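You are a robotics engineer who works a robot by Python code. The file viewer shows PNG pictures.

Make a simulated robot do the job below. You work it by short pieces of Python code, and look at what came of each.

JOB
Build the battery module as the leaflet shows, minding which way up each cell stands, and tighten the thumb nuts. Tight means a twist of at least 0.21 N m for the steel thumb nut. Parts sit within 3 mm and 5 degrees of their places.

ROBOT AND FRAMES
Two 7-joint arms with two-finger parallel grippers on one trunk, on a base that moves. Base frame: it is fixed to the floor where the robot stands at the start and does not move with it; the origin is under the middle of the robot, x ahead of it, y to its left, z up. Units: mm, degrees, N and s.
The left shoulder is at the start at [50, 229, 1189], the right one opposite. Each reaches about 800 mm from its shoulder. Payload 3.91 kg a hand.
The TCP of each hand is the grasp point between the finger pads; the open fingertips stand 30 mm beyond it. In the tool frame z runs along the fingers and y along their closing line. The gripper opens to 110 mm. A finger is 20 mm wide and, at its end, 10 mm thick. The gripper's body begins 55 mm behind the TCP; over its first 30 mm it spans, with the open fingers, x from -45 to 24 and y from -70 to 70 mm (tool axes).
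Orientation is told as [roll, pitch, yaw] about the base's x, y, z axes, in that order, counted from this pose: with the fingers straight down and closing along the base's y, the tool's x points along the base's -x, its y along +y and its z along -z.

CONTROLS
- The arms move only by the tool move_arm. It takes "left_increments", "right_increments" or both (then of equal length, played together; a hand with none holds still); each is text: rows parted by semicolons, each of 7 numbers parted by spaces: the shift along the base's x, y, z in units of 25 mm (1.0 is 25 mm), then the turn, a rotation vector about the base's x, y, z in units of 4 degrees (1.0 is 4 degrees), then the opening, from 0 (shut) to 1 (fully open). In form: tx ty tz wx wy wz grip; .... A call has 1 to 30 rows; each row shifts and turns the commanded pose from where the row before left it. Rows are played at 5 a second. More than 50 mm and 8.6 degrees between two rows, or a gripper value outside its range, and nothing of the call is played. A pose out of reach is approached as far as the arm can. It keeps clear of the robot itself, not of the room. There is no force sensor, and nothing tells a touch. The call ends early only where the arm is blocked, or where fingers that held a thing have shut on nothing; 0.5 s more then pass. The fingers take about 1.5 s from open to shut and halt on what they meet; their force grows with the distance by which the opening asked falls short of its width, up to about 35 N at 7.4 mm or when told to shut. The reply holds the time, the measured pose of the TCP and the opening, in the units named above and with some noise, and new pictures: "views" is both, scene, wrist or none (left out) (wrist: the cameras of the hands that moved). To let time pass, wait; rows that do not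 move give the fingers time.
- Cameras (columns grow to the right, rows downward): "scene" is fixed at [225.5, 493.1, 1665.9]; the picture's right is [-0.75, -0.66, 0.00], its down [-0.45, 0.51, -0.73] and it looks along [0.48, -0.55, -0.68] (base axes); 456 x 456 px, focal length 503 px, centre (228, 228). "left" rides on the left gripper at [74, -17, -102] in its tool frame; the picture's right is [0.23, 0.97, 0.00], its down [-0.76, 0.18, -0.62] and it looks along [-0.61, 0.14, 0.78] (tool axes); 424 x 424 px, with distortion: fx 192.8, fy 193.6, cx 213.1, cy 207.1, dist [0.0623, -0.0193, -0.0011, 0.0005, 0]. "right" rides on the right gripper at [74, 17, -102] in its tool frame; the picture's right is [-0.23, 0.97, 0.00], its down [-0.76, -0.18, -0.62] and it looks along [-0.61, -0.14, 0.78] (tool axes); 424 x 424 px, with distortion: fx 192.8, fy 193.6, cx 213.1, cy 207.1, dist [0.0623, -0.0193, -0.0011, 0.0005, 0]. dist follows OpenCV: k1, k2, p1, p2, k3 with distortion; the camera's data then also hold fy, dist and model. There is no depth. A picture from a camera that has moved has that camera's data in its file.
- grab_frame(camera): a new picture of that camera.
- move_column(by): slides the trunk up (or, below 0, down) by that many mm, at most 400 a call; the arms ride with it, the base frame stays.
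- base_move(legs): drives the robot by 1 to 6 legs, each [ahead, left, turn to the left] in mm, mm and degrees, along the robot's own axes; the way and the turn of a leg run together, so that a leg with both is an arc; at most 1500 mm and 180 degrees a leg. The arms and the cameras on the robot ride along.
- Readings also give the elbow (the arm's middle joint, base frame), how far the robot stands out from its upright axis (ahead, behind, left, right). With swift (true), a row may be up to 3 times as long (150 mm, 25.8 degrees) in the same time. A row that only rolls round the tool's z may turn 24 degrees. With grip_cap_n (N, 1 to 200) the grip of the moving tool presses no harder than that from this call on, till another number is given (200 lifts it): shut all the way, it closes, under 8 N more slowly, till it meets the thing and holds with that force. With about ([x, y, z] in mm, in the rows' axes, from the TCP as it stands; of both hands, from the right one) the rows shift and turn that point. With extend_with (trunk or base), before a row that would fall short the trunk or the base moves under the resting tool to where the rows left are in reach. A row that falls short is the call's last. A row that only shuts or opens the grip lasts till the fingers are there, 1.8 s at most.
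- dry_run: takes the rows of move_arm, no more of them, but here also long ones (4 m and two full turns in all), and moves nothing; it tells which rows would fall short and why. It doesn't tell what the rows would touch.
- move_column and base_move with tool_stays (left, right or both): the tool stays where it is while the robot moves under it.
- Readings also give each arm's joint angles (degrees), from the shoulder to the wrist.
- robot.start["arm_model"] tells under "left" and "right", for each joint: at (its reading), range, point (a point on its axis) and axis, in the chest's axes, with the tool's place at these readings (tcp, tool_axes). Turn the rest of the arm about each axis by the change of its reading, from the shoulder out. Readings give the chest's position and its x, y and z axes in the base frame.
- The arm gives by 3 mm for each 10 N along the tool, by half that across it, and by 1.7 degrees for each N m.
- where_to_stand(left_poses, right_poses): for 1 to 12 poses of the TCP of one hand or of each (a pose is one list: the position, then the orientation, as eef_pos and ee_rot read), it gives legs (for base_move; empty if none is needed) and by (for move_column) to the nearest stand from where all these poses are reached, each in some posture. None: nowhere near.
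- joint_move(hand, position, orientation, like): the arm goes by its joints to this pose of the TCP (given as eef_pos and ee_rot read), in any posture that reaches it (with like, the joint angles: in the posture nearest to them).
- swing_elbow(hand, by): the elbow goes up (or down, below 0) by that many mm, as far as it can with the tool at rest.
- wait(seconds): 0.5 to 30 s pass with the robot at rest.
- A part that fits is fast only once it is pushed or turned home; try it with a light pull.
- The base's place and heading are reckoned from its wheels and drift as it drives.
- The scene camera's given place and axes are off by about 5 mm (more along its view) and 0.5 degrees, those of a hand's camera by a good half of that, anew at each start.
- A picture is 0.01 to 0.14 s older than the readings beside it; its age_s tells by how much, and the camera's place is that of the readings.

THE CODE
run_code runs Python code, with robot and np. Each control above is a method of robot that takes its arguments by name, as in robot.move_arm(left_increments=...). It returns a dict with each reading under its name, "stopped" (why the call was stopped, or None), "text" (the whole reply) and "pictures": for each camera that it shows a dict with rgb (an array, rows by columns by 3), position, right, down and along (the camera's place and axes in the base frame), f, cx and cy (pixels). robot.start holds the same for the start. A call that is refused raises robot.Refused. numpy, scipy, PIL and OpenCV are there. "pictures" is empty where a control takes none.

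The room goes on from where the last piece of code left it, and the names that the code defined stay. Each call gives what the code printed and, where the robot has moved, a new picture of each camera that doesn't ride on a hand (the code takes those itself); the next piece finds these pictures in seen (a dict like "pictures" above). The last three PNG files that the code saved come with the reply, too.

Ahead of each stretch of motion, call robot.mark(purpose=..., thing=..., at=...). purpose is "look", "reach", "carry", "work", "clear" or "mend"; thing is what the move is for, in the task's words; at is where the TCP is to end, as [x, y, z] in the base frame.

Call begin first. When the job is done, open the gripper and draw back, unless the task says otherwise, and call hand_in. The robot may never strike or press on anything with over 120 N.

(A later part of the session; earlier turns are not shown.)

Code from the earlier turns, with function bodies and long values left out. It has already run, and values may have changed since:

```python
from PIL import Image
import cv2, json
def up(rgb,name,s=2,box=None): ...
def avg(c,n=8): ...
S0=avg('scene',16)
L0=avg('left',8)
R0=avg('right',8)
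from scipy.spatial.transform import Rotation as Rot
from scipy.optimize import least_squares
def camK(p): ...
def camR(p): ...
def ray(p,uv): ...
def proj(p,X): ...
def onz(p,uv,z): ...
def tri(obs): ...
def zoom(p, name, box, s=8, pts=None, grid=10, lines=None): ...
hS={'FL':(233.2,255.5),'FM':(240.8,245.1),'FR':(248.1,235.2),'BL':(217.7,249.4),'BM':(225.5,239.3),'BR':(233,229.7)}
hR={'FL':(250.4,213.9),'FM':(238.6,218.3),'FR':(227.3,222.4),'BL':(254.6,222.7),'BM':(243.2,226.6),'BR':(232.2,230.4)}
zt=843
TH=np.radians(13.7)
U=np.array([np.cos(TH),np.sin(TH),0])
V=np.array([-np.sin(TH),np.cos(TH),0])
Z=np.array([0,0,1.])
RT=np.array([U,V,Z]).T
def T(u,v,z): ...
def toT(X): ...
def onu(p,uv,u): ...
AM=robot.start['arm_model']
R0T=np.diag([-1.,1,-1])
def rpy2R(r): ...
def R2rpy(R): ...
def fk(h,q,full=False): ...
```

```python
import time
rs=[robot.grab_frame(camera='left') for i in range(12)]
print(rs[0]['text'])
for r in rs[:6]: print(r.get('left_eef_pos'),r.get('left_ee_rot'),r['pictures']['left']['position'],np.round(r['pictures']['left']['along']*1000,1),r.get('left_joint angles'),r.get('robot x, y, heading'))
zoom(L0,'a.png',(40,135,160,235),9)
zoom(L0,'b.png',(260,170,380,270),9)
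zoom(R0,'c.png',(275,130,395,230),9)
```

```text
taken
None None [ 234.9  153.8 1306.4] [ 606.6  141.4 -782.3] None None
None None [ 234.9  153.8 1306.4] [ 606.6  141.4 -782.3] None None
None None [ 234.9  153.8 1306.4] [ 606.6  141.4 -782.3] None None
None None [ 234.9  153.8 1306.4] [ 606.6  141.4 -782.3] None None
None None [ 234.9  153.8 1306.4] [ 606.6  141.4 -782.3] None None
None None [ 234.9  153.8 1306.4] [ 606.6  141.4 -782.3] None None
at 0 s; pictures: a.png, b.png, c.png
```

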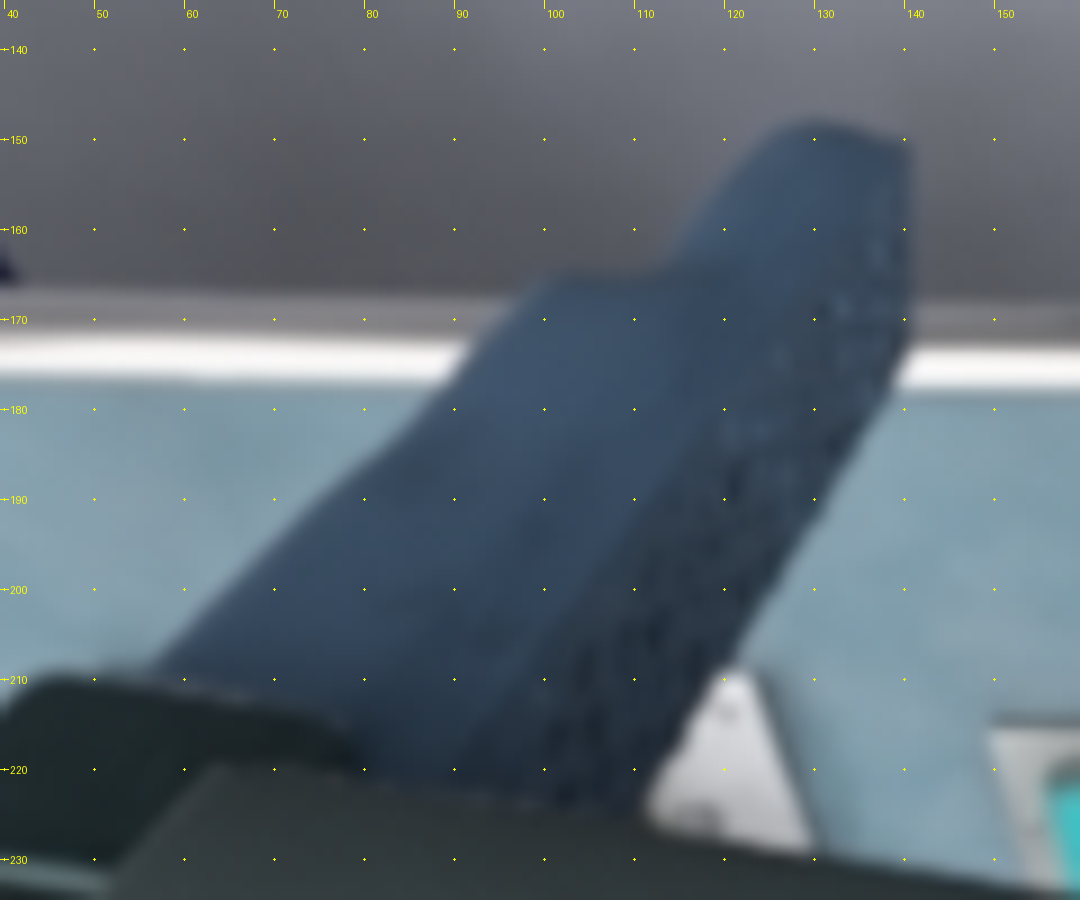

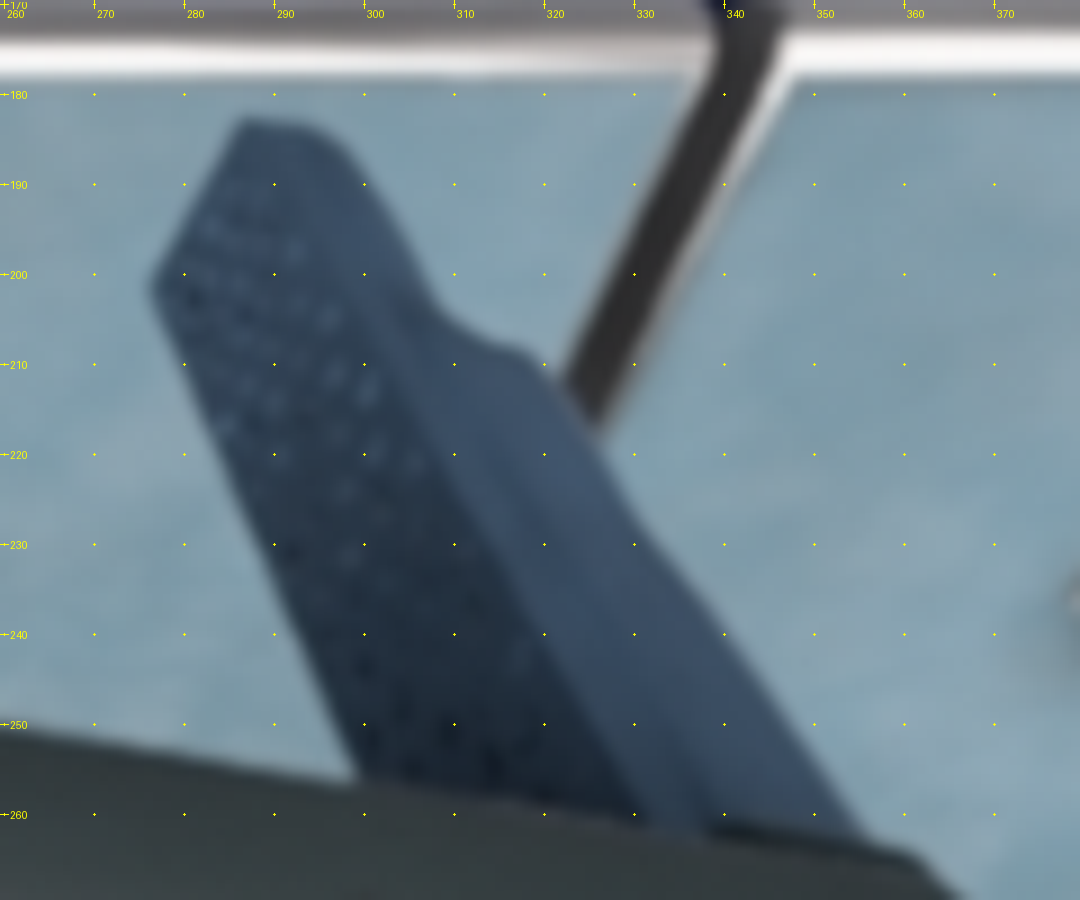

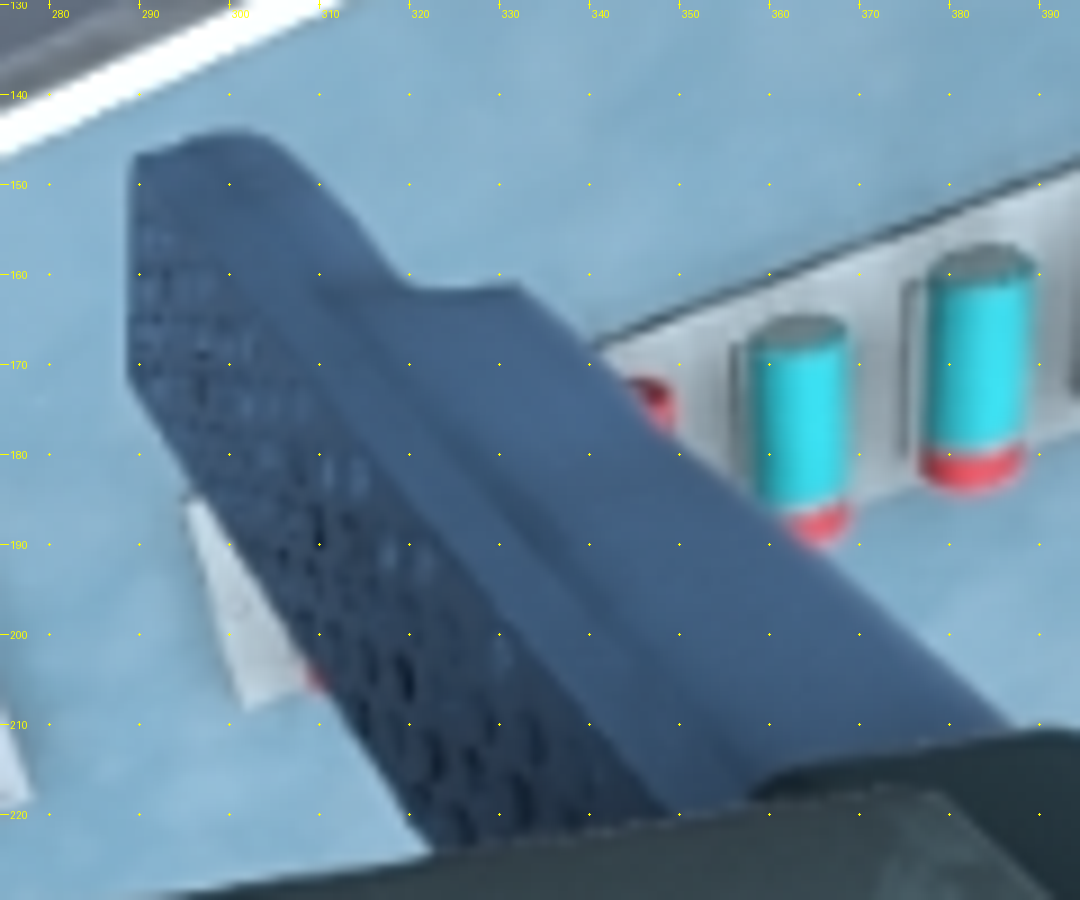

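```python
def orth(M):
    u,s,vt=np.linalg.svd(M); return u@vt
MN={'left':(np.array([74,-17,-102.]),orth(np.array(AM['left']['tool_axes'])@camR(L0))),
    'right':(np.array([74,17,-102.]),orth(np.array(AM['right']['tool_axes'])@camR(R0)))}
print(MN['left'][1].T*1000,'\n',MN['right'][1].T*1000)
print(R0T@camR(L0)*1000, R0T@camR(R0)*1000)
def toolcam(h,M=None):
    t,R=(M or MN[h]); p=dict(L0 if h=='left' else R0); p['position']=t; p['right'],p['down'],p['along']=R.T; return p
def onax(p,uv,ax,val):
    o,v=ray(p,uv); return o+v*(val-o[ax])/v[ax]
tl=toolcam('left'); tr=toolcam('right')
print('L -',[onax(tl,uv,1,-55) for uv in [(140.8,150.3),(140.8,173),(111,225),(97,223)]])
print('L +',[onax(tl,uv,1,55) for uv in [(286.3,182.5),(276,201.5),(299.3,256),(332,261)]])
print('R +',[onax(tr,uv,1,55) for uv in [(289.2,146.8),(288.6,171.5),(322.6,224),(350,220)]])
print('R outer',[onax(tr,uv,0,10) for uv in [(289.2,146.8),(302,144.2),(306,146),(312,152),(320,161.5),(332,160.8),(360,184),(387,210)]])
# post heights
def onvert(p,uv,xy):
    o,v=ray(p,uv); t=((np.array(xy)-o[:2])@v[:2])/(v[:2]@v[:2]); return o+v*t
H0={k:onz(S0,hS[k],876) for k in hS}
for k in H0: print(k,toT(H0[k]))
C0=np.mean(list(H0.values()),0)
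def onplane(p,uv,n,d):
    o,v=ray(p,uv); return o+v*(d-o@n)/(v@n)
pl=onz(S0,(217.4,270.8),852); print('postL',toT(pl-C0))
for uv in [(217,253.5),(216.9,245.5),(216.7,238.7)]: print(onvert(S0,uv,pl[:2]))
pr=2*C0-pl
for uv in [(248,213),(248.5,205.5),(248.8,198)]: print(onvert(S0,uv,pr[:2]))
c=onz(S0,(236.6,264.6),876); print('block',toT(c-C0),onvert(S0,(236.5,272.6),c[:2]))
print('cell6',toT(onz(S0,(131.6,409),860)),toT(onz(S0,(99.5,391.5),860)))
```

```text
[[ 226.64  973.98    0.  ]
 [-761.91  177.29 -622.94]
 [-606.73  141.18  782.27]] 
 [[-226.44  974.02   -0.37]
 [-761.77 -177.33 -623.11]
 [-606.99 -140.81  782.14]]
[[ 227.9  -761.62 -606.63]
 [ 973.68  178.72  141.42]
 [   0.7  -622.89  782.31]] [[-227.32 -761.79 -606.63]
 [ 973.82 -178.39 -140.89]
 [  -0.89 -622.77  782.4 ]]
L - [array([  8.01, -55.  ,  33.09]), array([-10.36, -55.  ,  32.63]), array([-12.07, -55.  , -23.43]), array([  1.44, -55.  , -35.82])]
L + [array([10.78, 55.  , 25.76]), array([-7.54, 55.  , 25.54]), array([ -7.65,  55.  , -28.53]), array([ 11.12,  55.  , -45.18])]
R + [array([13.97, 55.  , 24.56]), array([-4.77, 55.  , 24.74]), array([ -4.43,  55.  , -30.5 ]), array([ 14.71,  55.  , -47.98])]
R outer [array([10.  , 57.51, 32.94]), array([10.  , 65.89, 32.46]), array([10.  , 67.1 , 28.41]), array([10.  , 67.15, 18.28]), array([10.  , 66.54,  4.84]), array([10.  , 72.1 ,  2.89]), array([ 10.  ,  72.92, -22.43]), array([ 10.  ,  72.2 , -41.39])]
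FL [ 679.61 -250.31  876.  ]
FM [ 679.38 -286.59  876.  ]
FR [ 679.02 -322.65  876.  ]
BL [ 718.35 -250.9   876.  ]
BM [ 718.1  -287.01  876.  ]
BR [ 717.69 -322.85  876.  ]
postL [  0.58  72.77 -24.  ]
[730.09 -42.2  906.02]
[729.98 -42.3  929.78]
[730.06 -42.22 949.42]
[ 763.51 -183.83  906.51]
[ 763.11 -184.15  929.05]
[ 763.06 -184.19  950.98]
block [-37.87  56.91   0.  ] [696.39 -66.82 850.51]
cell6 [673.31 136.2  860.  ] [741.81 135.88 860.  ]
at 0 s; pictures: none, as the robot has not moved
```

```python
def Rtool(tilt,roll=0,yaw=0):
    # fingers lean toward +u by tilt, then yaw about z (table frame), roll about the tool's z
    return RT@Rot.from_euler('z',yaw,degrees=True).as_matrix()@Rot.from_euler('y',-tilt,degrees=True).as_matrix()@R0T@Rot.from_euler('z',roll,degrees=True).as_matrix()
def pose6(p,R): return [float(x) for x in list(p)+list(R2rpy(R))]
for h in ('left','right'):
  for u,tilt,yaw in [(1119,45,0),(1100,60,0),(1125,30,0),(1060,0,90),(1030,0,90),(1000,0,90),(960,0,90)]:
    r=robot.where_to_stand(**{h+'_poses':[pose6(T(u,-470,878),Rtool(tilt,0,yaw))]})
    lg=r.get('legs'); print(h,u,tilt,lg,r.get('by'), None if not lg else toT([lg[0][0],lg[0][1],0]))
```

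```text
left 1119 45 [[375.0, -300.0, 0.0], [0.0, 0.0, -60.0]] -100.0 [ 293.28 -380.28    0.  ]
left 1100 60 [[375.0, -375.0, 0.0], [0.0, 0.0, -30.0]] -200.0 [ 275.52 -453.15    0.  ]
left 1125 30 [[375.0, -300.0, 0.0], [0.0, 0.0, -60.0]] -100.0 [ 293.28 -380.28    0.  ]
left 1060 0 [[375.0, -300.0, 0.0], [0.0, 0.0, -60.0]] -100.0 [ 293.28 -380.28    0.  ]
left 1030 0 [[375.0, -300.0, 0.0], [0.0, 0.0, -60.0]] -100.0 [ 293.28 -380.28    0.  ]
left 1000 0 [[375.0, -300.0, 0.0], [0.0, 0.0, -60.0]] -100.0 [ 293.28 -380.28    0.  ]
left 960 0 [[375.0, -300.0, 0.0], [0.0, 0.0, -60.0]] 0.0 [ 293.28 -380.28    0.  ]
right 1119 45 [[375.0, -300.0, 0.0], [0.0, 0.0, 60.0]] -200.0 [ 293.28 -380.28    0.  ]
right 1100 60 [[375.0, -150.0, 0.0], [0.0, 0.0, 30.0]] -200.0 [ 328.81 -234.55    0.  ]
right 1125 30 [[375.0, -300.0, 0.0], [0.0, 0.0, 90.0]] -100.0 [ 293.28 -380.28    0.  ]
right 1060 0 [[375.0, -300.0, 0.0], [0.0, 0.0, 90.0]] -100.0 [ 293.28 -380.28    0.  ]
right 1030 0 [[375.0, -300.0, 0.0], [0.0, 0.0, 90.0]] -100.0 [ 293.28 -380.28    0.  ]
right 1000 0 [[375.0, -300.0, 0.0], [0.0, 0.0, 60.0]] -100.0 [ 293.28 -380.28    0.  ]
right 960 0 [[375.0, -300.0, 0.0], [0.0, 0.0, 60.0]] 0.0 [ 293.28 -380.28    0.  ]
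at 0 s; pictures: scene
```

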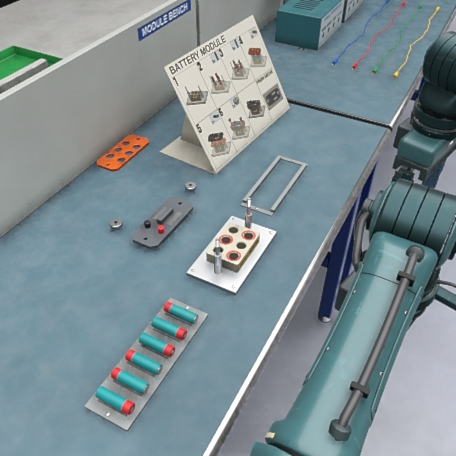

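```python
def Rz(a): return Rot.from_euler('z',a,degrees=True).as_matrix()
def ik(h,p,R,stand,q0,w=0.02):
    # stand=(u,v,heading rel. table,chest z)
    c=T(stand[0],stand[1],stand[3]); Rc=RT@Rz(stand[2])
    pc=Rc.T@(p-c); Rr=Rc.T@R; rg=np.array(AM[h]['range']); q0=np.clip(q0,rg[:,0]+.01,rg[:,1]-.01)
    def f(q):
        a,b=fk(h,q); return np.r_[a-pc,200*Rot.from_matrix(orth(b)@Rr.T).as_rotvec(),w*(q-q0)]
    s=least_squares(f,q0,bounds=(rg[:,0],rg[:,1]),max_nfev=30)
    return s.x,np.linalg.norm(s.fun[:6]),toT(c+Rc@fk(h,s.x,True)[2][3])
def simpath(h,q,stand,poses,n=5):
    c=T(stand[0],stand[1],stand[3]); Rc=RT@Rz(stand[2]); a,b=fk(h,q); p0=c+Rc@a; Ra=Rc@orth(b)
    for name,p,R in poses:
        rv=Rot.from_matrix(R@Ra.T).as_rotvec(); me=0
        for i in range(1,n+1):
            q,e,el=ik(h,p0+(p-p0)*i/n,Rot.from_rotvec(rv*i/n).as_matrix()@Ra,stand,q); me=max(me,e)
        if name: print('  ',name,np.round(q),round(e,1),round(me,1),np.round(el))
        p0,Ra=p,R
    return q
qL=np.array(AM['left']['at'])
st=(110,-330,0,1190)
for r0,r1 in [(0,180),(0,-180),(180,0),(-180,0)]:
    print(r0,r1)
    simpath('left',qL,st,[('',T(550,-50,1100),Rtool(20,r0/2)),('pick2',T(670,-30,878),Rtool(45,r0)),('pick6',T(670,136,878),Rtool(45,r0)),('',T(670,-100,1000),Rtool(45,(r0+r1)/2)),('BR',T(700,-322,930),Rtool(45,r1)),('FL',T(660,-250,930),Rtool(45,r1))],3)
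```

```text
0 180
   pick2 [  72.   58. -100.  100.   28.  -43.   74.] 0.0 0.0 [ 329.  153. 1131.]
   pick6 [  79.   70. -109.   84.   55.  -19.   43.] 0.0 0.0 [ 279.  185. 1161.]
   BR [ 103.    2. -132.   84.   52.  -51.  -71.] 0.0 0.0 [ 466. -104. 1246.]
   FL [ 107.   14. -136.  102.   42.  -53.  -63.] 0.0 0.0 [ 455.  -37. 1265.]
0 -180
   pick2 [  72.   58. -100.  100.   28.  -43.   74.] 0.0 0.0 [ 329.  153. 1131.]
   pick6 [  79.   70. -109.   84.   55.  -19.   43.] 0.0 0.0 [ 279.  185. 1161.]
   BR [ 24. -23.  -7.  91. -14. -70. 172.] 57.8 57.8 [ 292. -224.  937.]
   FL [ 16. -23.  -4. 104. -18. -76. 172.] 26.9 47.7 [ 259. -224.  922.]
180 0
   pick2 [  83.   57. -114.  100.   27.  -40.  -98.] 0.0 0.0 [ 343.  148. 1158.]
   pick6 [  94.   67. -131.   84.   49.  -14. -123.] 0.0 0.0 [ 295.  179. 1187.]
   BR [ 65.  13. -79.  84.  22. -76.  73.] 0.0 0.0 [ 438.  -50. 1062.]
   FL [ 62.  28. -79. 102.  22. -79.  74.] 0.0 0.0 [ 411.   28. 1059.]
-180 0
   pick2 [ 15.   5.   9. 100.   9. -72. 172.] 0.0 0.0 [261. -72. 898.]
   pick6 [ 20.  21.  22.  85.  29. -69. 156.] 0.0 0.0 [274.  16. 926.]
   BR [ 55.  10. -65.  84.  13. -80.  63.] 0.0 0.0 [ 416.  -65. 1018.]
   FL [ 49.  24. -63. 102.  15. -82.  63.] 0.0 0.0 [ 386.   10. 1008.]
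at 0 s; pictures: none, as the robot has not moved
```

```python
bl=onz(S0,(215.4,173),847); br=onz(S0,(289.5,108),847); e=(br-bl)/np.linalg.norm(br-bl)
tlf=onplane(S0,(163.5,66.8),e,bl@e); trf=onplane(S0,(252.6,14.7),e,br@e)
print(toT(bl),toT(br),toT(tlf),toT(trf))
LEAF=np.array([tlf,trf,br,bl])
g=T(130,-365,0); print(g)
# one arc-free leg would leave the heading off; solve the arc that ends at g with 13.7 deg
def arcleg(d,ang):
    a=np.radians(ang)
    if abs(a)<1e-6: return [float(d[0]),float(d[1]),0.]
    M=np.array([[np.sin(a),-(1-np.cos(a))],[1-np.cos(a),np.sin(a)]])/a
    x=np.linalg.solve(M,d[:2]); return [float(x[0]),float(x[1]),float(ang)]
leg=arcleg(g,13.7); print(leg)
endL=g+RT@np.array([308.5,171,1204])
robot.mark(purpose='reach',thing='cells',at=[float(x) for x in endL])
r=robot.base_move(legs=[leg]); print(r['text']); last=r
print({k:v for k,v in r['pictures']['scene'].items() if k!='rgb'})
```

```text
[ 876.76 -526.84  847.  ] [ 833.56 -940.69  847.  ] [1026.48 -542.47 1109.84] [ 982.07 -956.19 1109.88]
[ 212.75 -323.83    0.  ]
[173.01762247566867, -347.717151981978, 13.7]
t: 3.7
left_eef_pos: [472.6, -91.4, 1202.6]
left_ee_rot: [0.0, 0.0, 13.2]
left_opening: 110.0
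left_joint angles: [119.7, 48.6, -80.2, 121.2, 124.6, -105.6, 79.3]
left_elbow: [341.4, 163.3, 1298.9]
right_eef_pos: [628.7, -354.8, 1210.1]
right_ee_rot: [0.1, 0.0, 13.1]
right_opening: 109.9
right_joint angles: [105.0, 31.7, -69.2, 100.3, -70.6, 115.0, -104.6]
right_elbow: [601.2, -620.4, 1268.3]
trunk travel left (down, up): [-409.0, 94.0]
robot x, y, heading: [212.9, -329.7, 13.3]
stands out: [444.0, 295.0, 512.0, 444.0]
chest position: [212.5, -327.8, 1188.7]
chest axes: [[0.9738, 0.2276, 0.0001], [-0.2276, 0.9738, -0.0002], [-0.0002, 0.0002, 1.0]]
{'position': array([ 225.5,  493.1, 1665.9]), 'right': array([-0.75, -0.66,  0.  ]), 'down': array([-0.45,  0.51, -0.73]), 'along': array([ 0.48, -0.55, -0.68]), 'f': 502.7, 'cx': 228.0, 'cy': 228.0, 'age_s': 0.074}
at 4 s; pictures: scene
```

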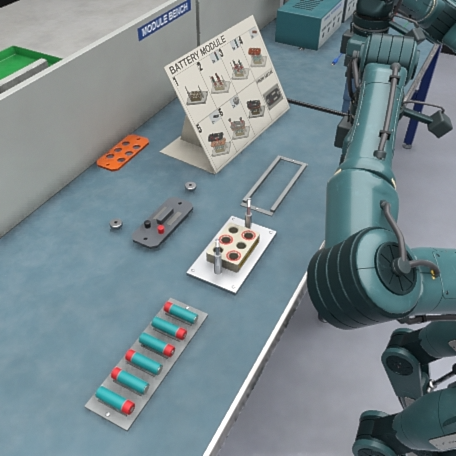

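```python
for i in range(5):
    p=robot.grab_frame(camera='left')['pictures']['left']; print(p['position'],p['along']*1000,p['right']*1000,p['age_s']); time.sleep(0.1)
L1=avg('left',10); R1=avg('right',8)
up(L1['rgb'],'a.png',2.4); up(R1['rgb'],'b.png',2.4)
def legend(lg,r):
    x,y,hd=r['robot x, y, heading']; return toT(np.array([x,y,0])+Rz(hd)@np.array([lg[0][0],lg[0][1],0]))
for h in ('left',):
  for u,tilt,yaw in [(1119,45,0),(1125,30,0),(1140,15,0),(1160,0,90),(1200,0,90),(1250,0,90),(1300,0,90),(1100,0,90),(1060,0,90)]:
    r=robot.where_to_stand(**{h+'_poses':[pose6(T(u,-470,878),Rtool(tilt,0,yaw))]})
    lg=r.get('legs'); print(h,u,tilt,lg,r.get('by'), None if not lg else legend(lg,last))
for u in (850,900,950,1000,1050):
    r=robot.where_to_stand(left_poses=[pose6(T(u,-136,900),Rtool(0))],right_poses=[pose6(T(u,-594,900),Rtool(0))])
    lg=r.get('legs'); print(u,lg,r.get('by'), None if not lg else legend(lg,last))
```

```text
[ 406.2 -125.  1306.3] [ 558.6  277.5 -781.7] [-446.4  894.8   -1.3] 0.087
[ 406.2 -125.  1306.3] [ 558.6  277.5 -781.7] [-446.4  894.8   -1.3] 0.087
[ 406.2 -125.  1306.3] [ 558.6  277.5 -781.7] [-446.4  894.8   -1.3] 0.087
[ 406.2 -125.  1306.3] [ 558.6  277.5 -781.7] [-446.4  894.8   -1.3] 0.087
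[ 406.2 -125.  1306.3] [ 558.6  277.5 -781.7] [-446.4  894.8   -1.3] 0.087
left 1119 45 [[150.0, -150.0, 0.0], [0.0, 0.0, -60.0]] -100.0 [ 277.71 -521.79    0.  ]
left 1125 30 [[150.0, -150.0, 0.0], [0.0, 0.0, -60.0]] -100.0 [ 277.71 -521.79    0.  ]
left 1140 15 None None None
left 1160 0 None None None
left 1200 0 None None None
left 1250 0 None None None
left 1300 0 None None None
left 1100 0 None None None
left 1060 0 [[150.0, -150.0, 0.0], [0.0, 0.0, -60.0]] -100.0 [ 277.71 -521.79    0.  ]
850 [[225.0, 0.0, 0.0]] 0.0 [ 353.75 -372.31    0.  ]
900 [[225.0, 0.0, 0.0]] -100.0 [ 353.75 -372.31    0.  ]
950 [[225.0, 0.0, 0.0]] -100.0 [ 353.75 -372.31    0.  ]
1000 None None None
1050 None None None
at 4 s; pictures: scene, a.png, b.png
```

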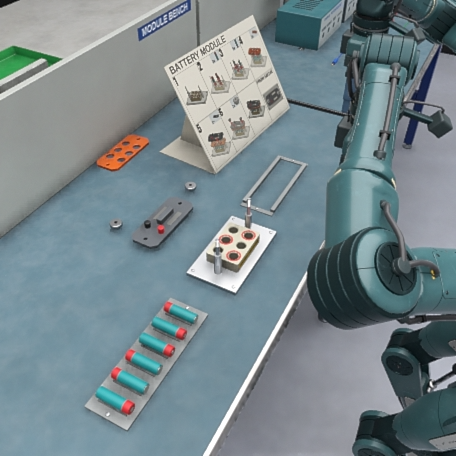

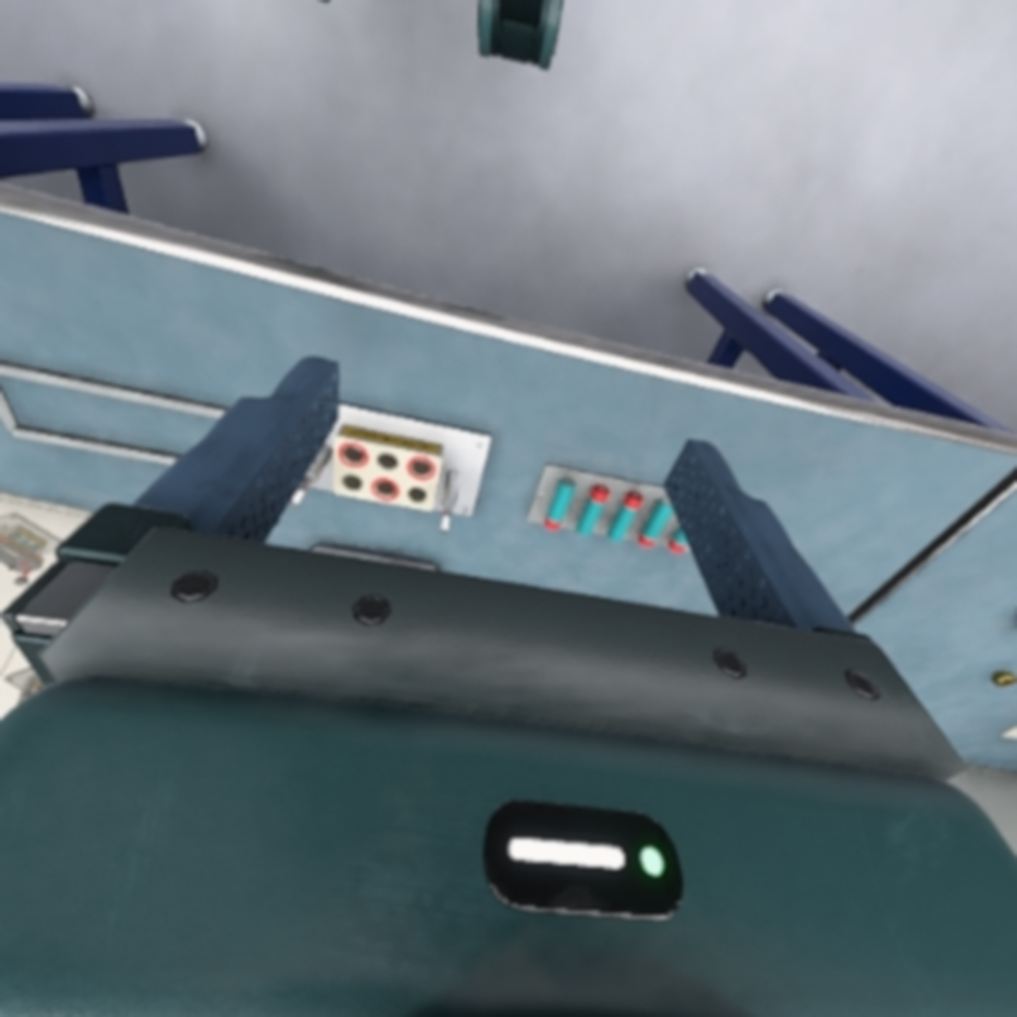

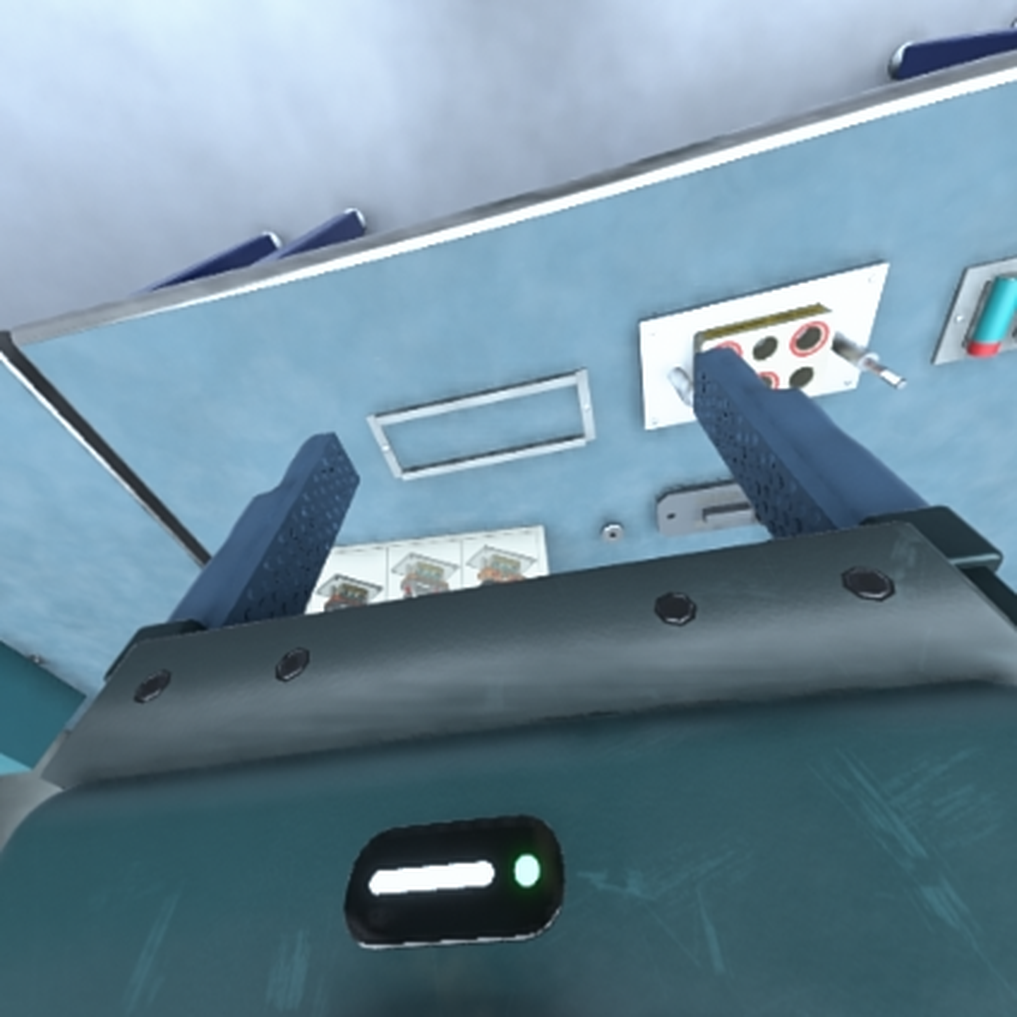

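```python
from scipy.spatial.transform import Slerp
def tcp_from_cam(h,p):
    t,R=MN[h]; Rt=camR(p)@R.T; return np.array(p['position'])-Rt@t,Rt
# nominal mounts, symmetric
def nomM(s):
    al=np.array([-0.6068,0.1410*s,0.7822]); al/=np.linalg.norm(al); rt=np.array([0.1410*s,0.6068,0]); rt/=np.linalg.norm(rt)
    return np.array([rt,np.cross(al,rt),al]).T
MN={'left':(np.array([74,-17.2,-102.]),nomM(1)),'right':(np.array([74,17.2,-102.]),nomM(-1))}
CMD={}
for h,p in (('left',L1),('right',R1)):
    a,b=tcp_from_cam(h,p); print(h,a,R2rpy(b),last[h+'_eef_pos'],last[h+'_ee_rot'])
    CMD[h]=[(a+np.array(last[h+'_eef_pos']))/2,orth(b+rpy2R(last[h+'_ee_rot'])),110.]
def bez(pts,s):
    pts=[np.array(p,float) for p in pts]
    while len(pts)>1: pts=[a+(b-a)*s for a,b in zip(pts[:-1],pts[1:])]
    return pts[0]
def slerp(Ra,Rb,s): return Rot.from_rotvec(Rot.from_matrix(Rb@Ra.T).as_rotvec()*s).as_matrix()@Ra
def bezR(Rs,s):
    while len(Rs)>1: Rs=[slerp(a,b,s) for a,b in zip(Rs[:-1],Rs[1:])]
    return Rs[0]
def seg(start,p,R=None,g=None,via=(),viaR=(),vmax=32,wmax=7.5,n=None,rspan=(0,1),gspan=(0,0.7),ease=True):
    p0,Ra,g0=start; R=Ra if R is None else R; g=g0 if g is None else g
    cl=lambda s,sp: float(np.clip((s-sp[0])/(sp[1]-sp[0]),0,1))
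    F=lambda s:(bez([p0,*via,p],s),bezR([Ra,*viaR,R],cl(s,rspan)),g0+(g-g0)*cl(s,gspan))
    ss=np.linspace(0,1,81); Q=[F(s) for s in ss]
    d=[max(np.linalg.norm(b[0]-a[0])/vmax,np.degrees(Rot.from_matrix(b[1]@a[1].T).magnitude())/wmax,1e-9) for a,b in zip(Q[:-1],Q[1:])]
    c=np.r_[0,np.cumsum(d)]
    if n is None: n=max(1,int(np.ceil(c[-1]+(1.0 if ease and c[-1]>2 else 0)-1e-6)))
    w=np.ones(n)
    if ease and n>3: w[0]=w[-1]=0.5
    t=np.cumsum(w)/w.sum()*c[-1]
    out=[list(F(s)) for s in np.interp(t,c,ss)]
    if abs(g-g0)<25:
        for o in out: o[2]=g if abs(o[2]-g0)>1e-6 else g0
    else:
        for o in out:
            if abs(o[2]-g)<6: o[2]=g
    out[-1]=[np.array(p,float),R,g]
    return out
def rows(h,path):
    a=CMD[h]; out=[]
    for b in path:
        dp=(b[0]-a[0])/25; w=np.degrees(Rot.from_matrix(b[1]@a[1].T).as_rotvec())/4
        out.append(' '.join('%.5f'%x for x in [*dp,*w,np.clip(b[2]/110,0,1)])); a=b
    return '; '.join(out)
def dry(**paths):
    r=robot.dry_run(**{h+'_increments':rows(h,p) for h,p in paths.items()}); print({h:len(p) for h,p in paths.items()},r['text']); return r
LOG=[]
def report(r,hs):
    for h in hs:
        p=np.array(r[h+'_eef_pos']); R=rpy2R(r[h+'_ee_rot'])
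        print(h,'t',r['t'],'uvz',toT(p),'err',toT(p-CMD[h][0]),'rot err',toT(np.degrees(Rot.from_matrix(R@CMD[h][1].T).as_rotvec())),'open',r[h+'_opening'],'q',r[h+'_joint angles'],'elbow',np.round(toT(r[h+'_elbow'])),'chest',r['chest position'])
    if r['stopped']: print('STOPPED',r['stopped'])
def play(cap=None,**paths):
    global last
    kw={h+'_increments':rows(h,p) for h,p in paths.items()}
    if cap: kw['grip_cap_n']=cap
    r=robot.move_arm(**kw); last=r
    for h,p in paths.items(): CMD[h]=list(p[-1])
    LOG.append((r,{h:list(CMD[h]) for h in CMD})); report(r,paths); return r
def mark(pu,th,p): robot.mark(purpose=pu,thing=th,at=[float(x) for x in p])
def fakecam(h,p,R):
    t,Rm=MN[h]; c=dict(L1 if h=='left' else R1); c['position']=p+R@t; c['right'],c['down'],c['along']=(R@Rm).T; return c
def leafpt(a,b): return LEAF[0]+(LEAF[1]-LEAF[0])*a+(LEAF[3]-LEAF[0])*b
nl=np.cross(LEAF[3]-LEAF[0],LEAF[1]-LEAF[0]); nl/=np.linalg.norm(nl)
for nm,cam,tilt,yaw in [('a.png',T(690,-715,1135),42,-4),('b.png',T(715,-715,1160),36,4),('c.png',T(670,-700,1080),55,-6)]:
    R=Rtool(tilt,0,yaw); p=cam-R@MN['right'][0]; c=fakecam('right',p,R)
    print(toT(p),'tip clear',(p+R[:,2]*30-LEAF[0])@nl)
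    ls=[proj(c,[leafpt(a,b) for b in np.linspace(.1,1,5)]) for a in np.linspace(0,1,5)]+[proj(c,[leafpt(a,b) for a in np.linspace(0,1,5)]) for b in (.1,.54,1)]
    zoom(c,nm,(0,0,424,300),1.5,lines=ls,grid=0)
    dry(right=seg(CMD['right'],p,R))
```

```text
left [ 474.32  -91.16 1204.37] [-0.06 -0.07 13.43] [472.6, -91.4, 1202.6] [0.0, 0.0, 13.2]
right [ 628.26 -354.09 1210.09] [ 0.12 -0.02 13.08] [628.7, -354.8, 1210.1] [0.1, 0.0, 13.1]
[ 811.74 -740.76 1108.71] tip clear 137.8522053761121
{'right': 14} every row is in reach
[ 835.73 -723.8  1120.98] tip clear 126.18459021372189
{'right': 14} every row is in reach
[ 793.51 -730.28 1082.11] tip clear 139.94517167773373
{'right': 13} every row is in reach
at 4 s; pictures: scene, a.png, b.png, c.png
```

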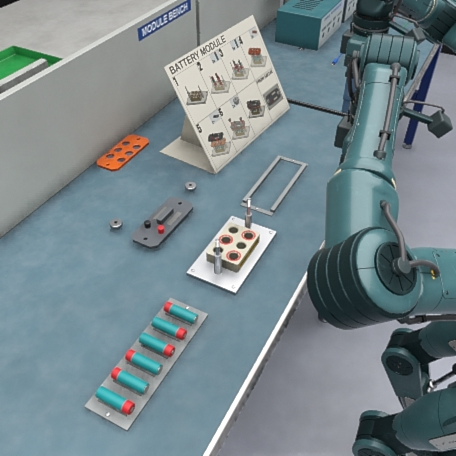

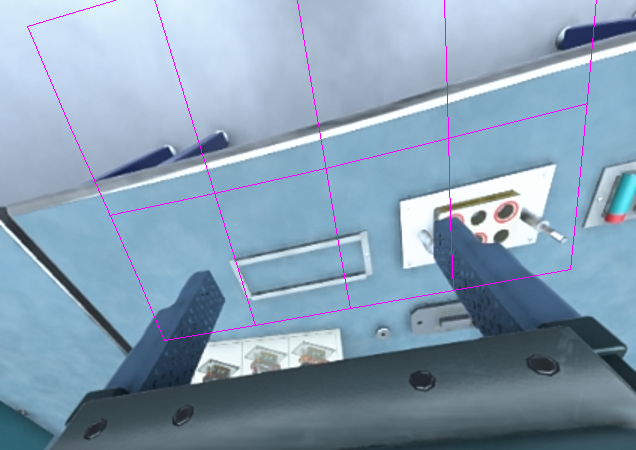

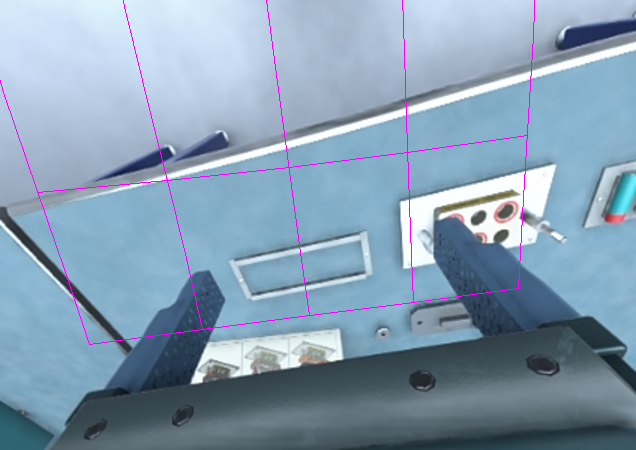

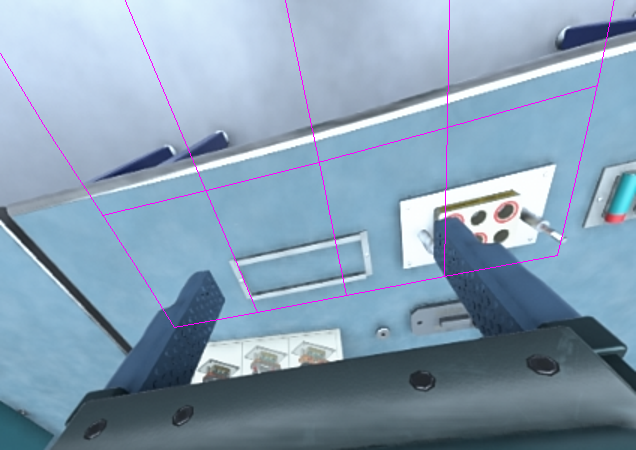

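```python
R=Rtool(31,0,3); p=T(728,-718,1158)-R@MN['right'][0]
print(toT(p),'tip clear',(p+R[:,2]*30-LEAF[0])@nl)
mark('look','leaflet',p)
play(right=seg(CMD['right'],p,R))
R2=avg('right',16)
a,b=tcp_from_cam('right',R2); print(toT(a-CMD['right'][0]))
def rect(p,o,ex,ey,W,Hh,name=None,interp=cv2.INTER_CUBIC):
    xs,ys=np.meshgrid(np.arange(W),np.arange(Hh)); X=o+xs[...,None]*ex+ys[...,None]*ey
    uv=proj(p,X.reshape(-1,3)).reshape(Hh,W,2).astype(np.float32)
    w=cv2.remap(p['rgb'].astype(np.float32),uv[...,0],uv[...,1],interp)
    if name: Image.fromarray(np.clip(w,0,255).astype(np.uint8)).save(name)
    return w
def proj(p,X):
    K,d=camK(p); X=np.atleast_2d(np.array(X,float)); Y=(X-p['position'])@camR(p)
    x=Y[:,0]/Y[:,2]; y=Y[:,1]/Y[:,2]; r2=x*x+y*y; k=1+d[0]*r2+d[1]*r2*r2+d[4]*r2**3
    xd=x*k+2*d[2]*x*y+d[3]*(r2+2*x*x); yd=y*k+d[2]*(r2+2*y*y)+2*d[3]*x*y
    return np.c_[K[0,0]*xd+K[0,2],K[1,1]*yd+K[1,2]]
_=rect(R2,LEAF[0],(LEAF[1]-LEAF[0])/1500,(LEAF[3]-LEAF[0])/1080,1500,1080,'leaf.png')
up(R2['rgb'],'a.png',2)
```

```text
[ 844.71 -729.11 1108.68] tip clear 112.94513907868601
right t 6.7 uvz [ 831.85 -721.23 1112.8 ] err [-12.85   7.87   4.12] rot err [-0.05  1.1  -0.7 ] open 109.9 q [97.9, 33.2, -87.2, 43.1, -94.5, 70.0, -172.5] elbow [ 443. -754. 1228.] chest [212.6, -328.2, 1188.2]
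[-11.68   7.62   3.91]
at 7 s; pictures: scene, leaf.png, a.png
```

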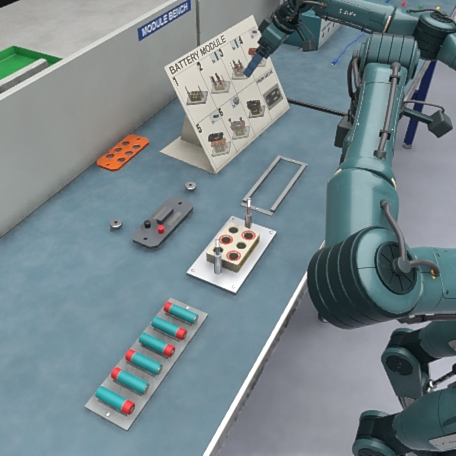

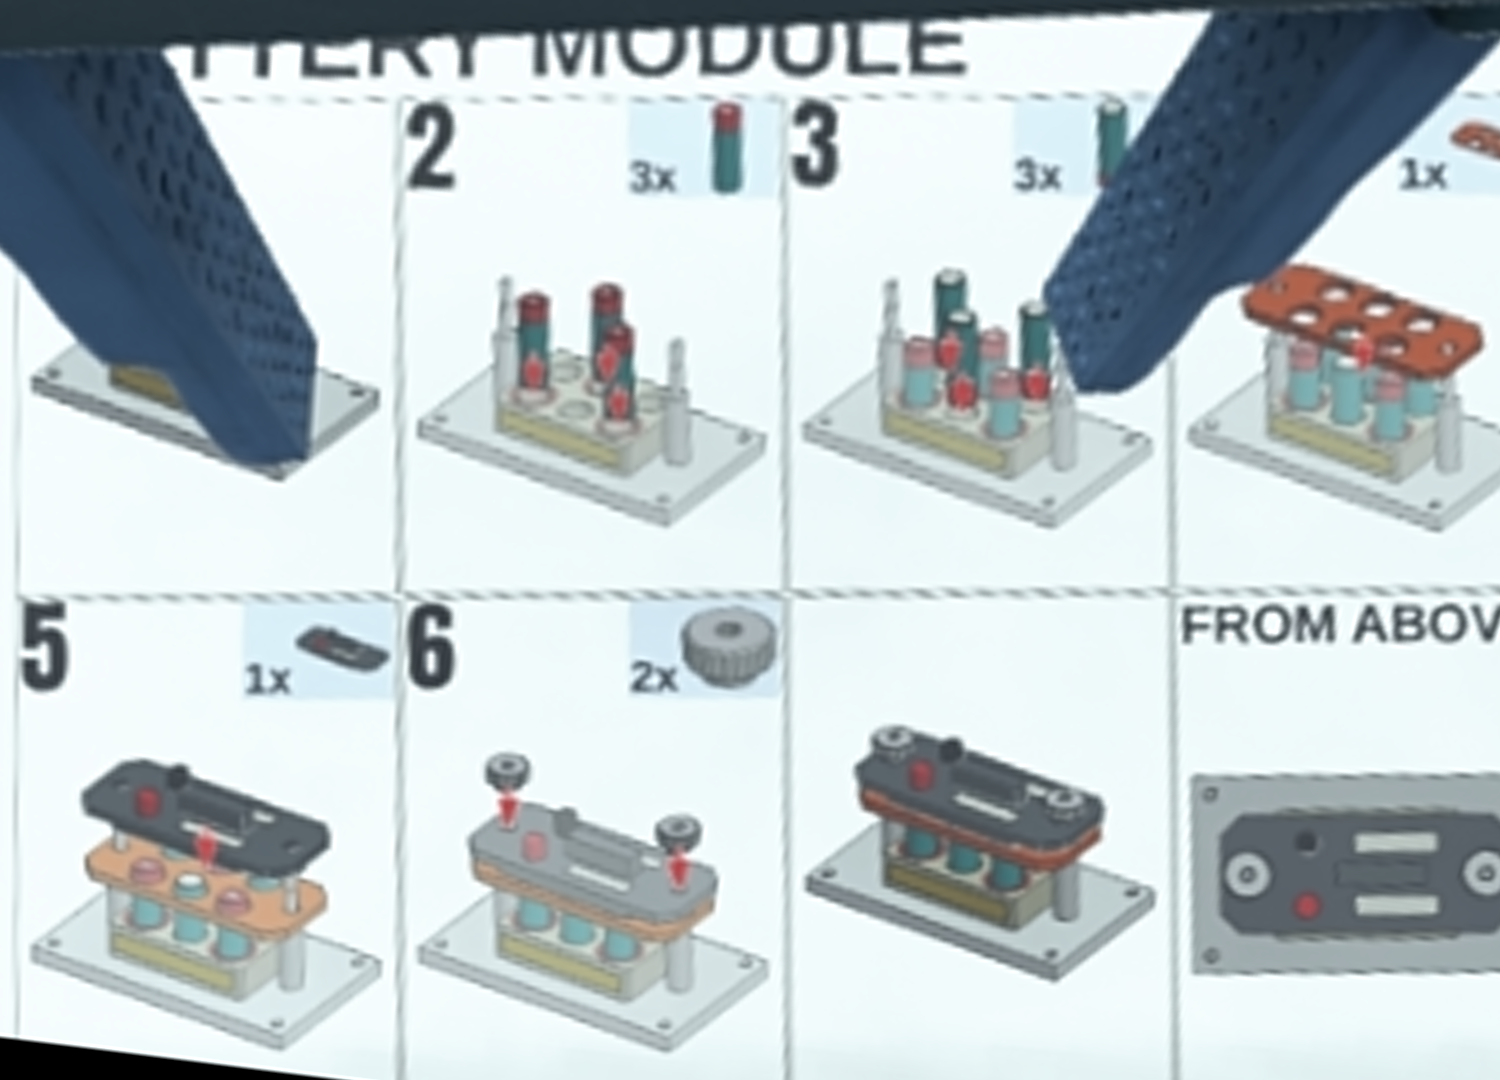

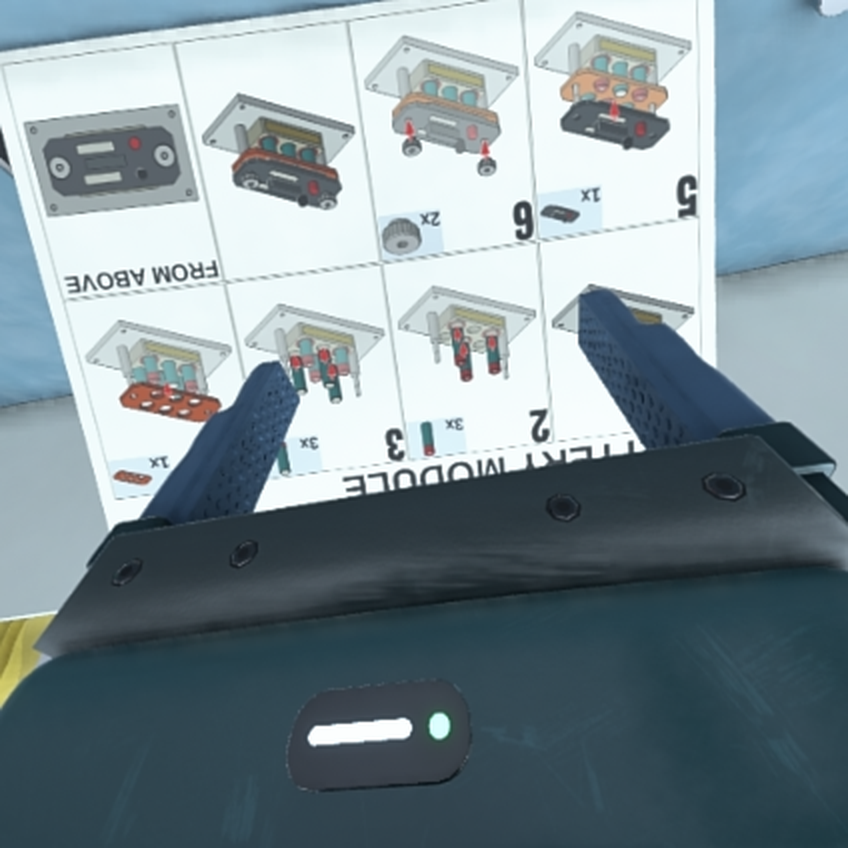

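```python
print(last['text'])
def stand_now(r=None):
    r=r or last; c=toT(r['chest position']); ax=r['chest axes'][0]
    return (c[0],c[1],np.degrees(np.arctan2(ax[1],ax[0])-TH),c[2])
st=stand_now(); print(st)
def Ru(a): return Rot.from_rotvec(U*np.radians(a)).as_matrix()
def Rv(a): return Rot.from_rotvec(V*np.radians(a)).as_matrix()
def circ(c,r,n=24,a=U,b=V): return [c+r*(np.cos(t)*a+np.sin(t)*b) for t in np.linspace(0,2*np.pi,n+1)]
for nm,cam,R in [('a.png',T(697,-490,1035),Rz(18)@Ru(32)@Rtool(0)),('b.png',T(697,-490,1035),Ru(30)@Rtool(-15)),('c.png',T(697,-490,1035),Rz(25)@Ru(25)@Rtool(0))]:
    p=cam-R@MN['right'][0]; c=fakecam('right',p,R)
    print(toT(p),'tips',toT(p+R@[0,65,30]),toT(p+R@[0,-65,30]),'body',toT(p+R@[24,70,-55]))
    ls=[proj(c,circ(H0[k]+Z*dz,10.5)) for k in H0 for dz in (0,75)]
    zoom(c,nm,(0,0,424,300),1.5,lines=ls,grid=0)
    simpath('right',np.array(last['right_joint angles']),st,[('obs',p,R)])
for k,uv in {'FL':(175.6,194.3),'FM':(161.3,191.6),'FR':(147,189),'BL':(173.6,205.6),'BM':(160.2,203.3),'BR':(146.6,200.8)}.items(): print(k,toT(onz(L1,uv,876)))
```

```text
t: 6.7
left_eef_pos: [472.7, -91.8, 1202.7]
left_ee_rot: [0.0, 0.0, 13.2]
left_opening: 110.0
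left_joint angles: [119.8, 48.6, -80.2, 121.2, 124.7, -105.7, 79.3]
left_elbow: [341.4, 163.3, 1298.9]
right_eef_pos: [979.0, -503.7, 1112.8]
right_ee_rot: [0.0, -29.9, 16.0]
right_opening: 109.9
right_joint angles: [97.9, 33.2, -87.2, 43.1, -94.5, 70.0, -172.5]
right_elbow: [608.9, -627.3, 1228.1]
right hand out of reach, approached as far as the arm can: row 14 (row 14: joint 7 at its end (1 is at the shoulder); short by 16.0 mm and 1.0 degrees)
right joints allow a turn about the tool's z of: [340.0, 0.0]
trunk travel left (down, up): [-409.0, 94.0]
robot x, y, heading: [213.0, -329.9, 13.3]
stands out: [733.0, 295.0, 512.0, 440.0]
chest position: [212.6, -328.2, 1188.2]
chest axes: [[0.9738, 0.2276, 0.0002], [-0.2276, 0.9738, -0.0001], [-0.0002, 0.0, 1.0]]
(np.float64(128.82106337276352), np.float64(-369.214211036778), np.float64(-0.5447757714349716), np.float64(1188.2))
[ 755.18 -429.6   939.38] tips [ 733.24 -362.05  948.39] [ 767.3 -466.9  879.5] body [ 723.02 -408.28 1023.12]
   obs [  74.    8.  -63.   35.  -90.   85. -172.] 22.6 22.6 [ 477. -625. 1112.]
[ 742.08 -446.06  924.49] tips [ 734.31 -375.28  931.89] [ 734.31 -487.86  866.89] body [ 733.13 -415.1  1010.88]
   obs [  77.    0.  -62.   15.  -89.   91. -172.] 11.9 11.9 [ 481. -585. 1128.]
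[ 752.44 -433.79  935.29] tips [ 722.18 -368.9   935.57] [ 771.98 -475.69  880.63] body [ 713.7  -407.5  1014.72]
   obs [  76.    9.  -71.   40.  -90.   84. -172.] 30.7 30.7 [ 478. -630. 1121.]
FL [ 679.56 -250.79  876.  ]
FM [ 679.39 -288.77  876.  ]
FR [ 679.56 -325.74  876.  ]
BL [ 719.63 -252.31  876.  ]
BM [ 719.8 -289.5  876. ]
BR [ 719.38 -326.33  876.  ]
at 7 s; pictures: a.png, b.png, c.png
```

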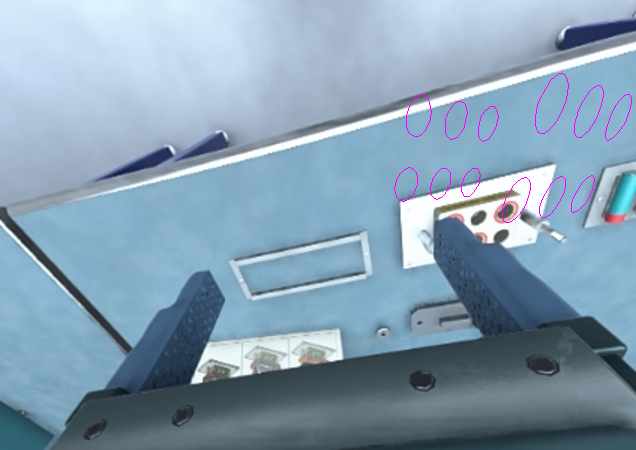

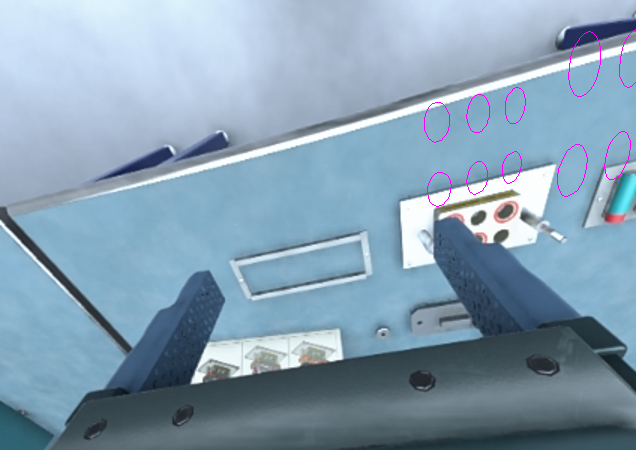

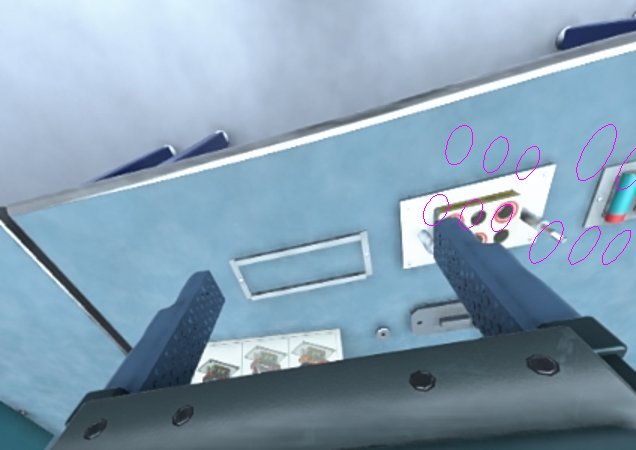

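```python
a,b=tcp_from_cam('right',R2)
CMD['right']=[(a+np.array(last['right_eef_pos']))/2,orth(b+rpy2R(last['right_ee_rot'])),110.]
for nm,cam,R in [('a.png',T(697,-515,1045),Rtool(58,180,90)),('b.png',T(697,-505,1040),Rtool(58,180,75))]:
    p=cam-R@MN['right'][0]; c=fakecam('right',p,R)
    print(toT(p),'tips',toT(p+R@[0,65,30]),toT(p+R@[0,-65,30]),'body',toT(p+R@[24,-70,-55]),toT(p+R@[-45,70,-55]))
    ls=[proj(c,circ(H0[k]+Z*dz,10.5)) for k in H0 for dz in (0,70)]
    zoom(c,nm,(0,0,424,300),1.5,lines=ls,grid=0)
    simpath('right',np.array(last['right_joint angles']),st,[('obs',p,R)])
    dry(right=seg(CMD['right'],p,R,via=[T(720,-500,1080)]))
RP=Rtool(45,180); RI=Rtool(45,0)
# left: first stop on the way in to cell 2
pw=T(600,-40,1000)
pa=seg(CMD['left'],pw,RP,g=34,viaR=[Rtool(25,90)],via=[T(520,-90,1150)],wmax=8.4)
dry(left=pa)
q=simpath('left',np.array(last['left_joint angles']),st,[(str(i),x[0],x[1]) for i,x in enumerate(pa) if i%4==3 or i==len(pa)-1],2)
print([ (i+1,toT(onz(S0,uv,860))) for i,uv in enumerate([(195.2,318.2),(184,334.5),(172,351),(159,369.3),(145.6,388.5),(131.6,409)])])
```

```text
[ 679.8  -467.71  928.19] tips [ 744.8  -442.27  912.3 ] [ 614.8  -442.27  912.3 ] body [ 609.8  -501.64  977.69] [ 749.8  -538.2   919.18]
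   obs [ 65.  35. -76.  68. -51.  60. -80.] 0.0 0.0 [ 416. -764. 1079.]
{'right': 18} every row is in reach
[ 692.62 -454.87  923.19] tips [ 761.99 -447.12  907.3 ] [ 636.42 -413.47  907.3 ] body [ 616.23 -469.52  972.69] [ 742.   -541.08  914.18]
   obs [ 64.  38. -79.  77. -57.  41. -65.] 0.0 0.0 [ 407. -777. 1080.]
{'right': 19} every row is in reach
{'left': 23} every row is in reach
   3 [ 116.   53.  -79.  124.  113. -109.   48.] 0.0 0.0 [ 366.   92. 1280.]
   7 [ 111.   59.  -80.  128.   98. -107.   10.] 0.0 0.0 [ 348.  113. 1255.]
   11 [107.  67. -85. 133.  82. -99. -28.] 0.0 0.0 [ 319.  135. 1230.]
   15 [101.  74. -91. 134.  66. -85. -64.] 0.0 0.0 [ 284.  152. 1208.]
   19 [ 95.  80. -98. 131.  51. -66. -98.] 0.0 0.0 [ 257.  161. 1192.]
   22 [  91.   81. -103.  127.   43.  -54. -117.] 0.0 0.0 [ 249.  162. 1185.]
[(1, array([674.18, -77.23, 860.  ])), (2, array([673.63, -34.15, 860.  ])), (3, array([674.2 ,   7.61, 860.  ])), (4, array([674.31,  51.04, 860.  ])), (5, array([674.04,  93.69, 860.  ])), (6, array([673.31, 136.2 , 860.  ]))]
at 7 s; pictures: scene, a.png, b.png
```

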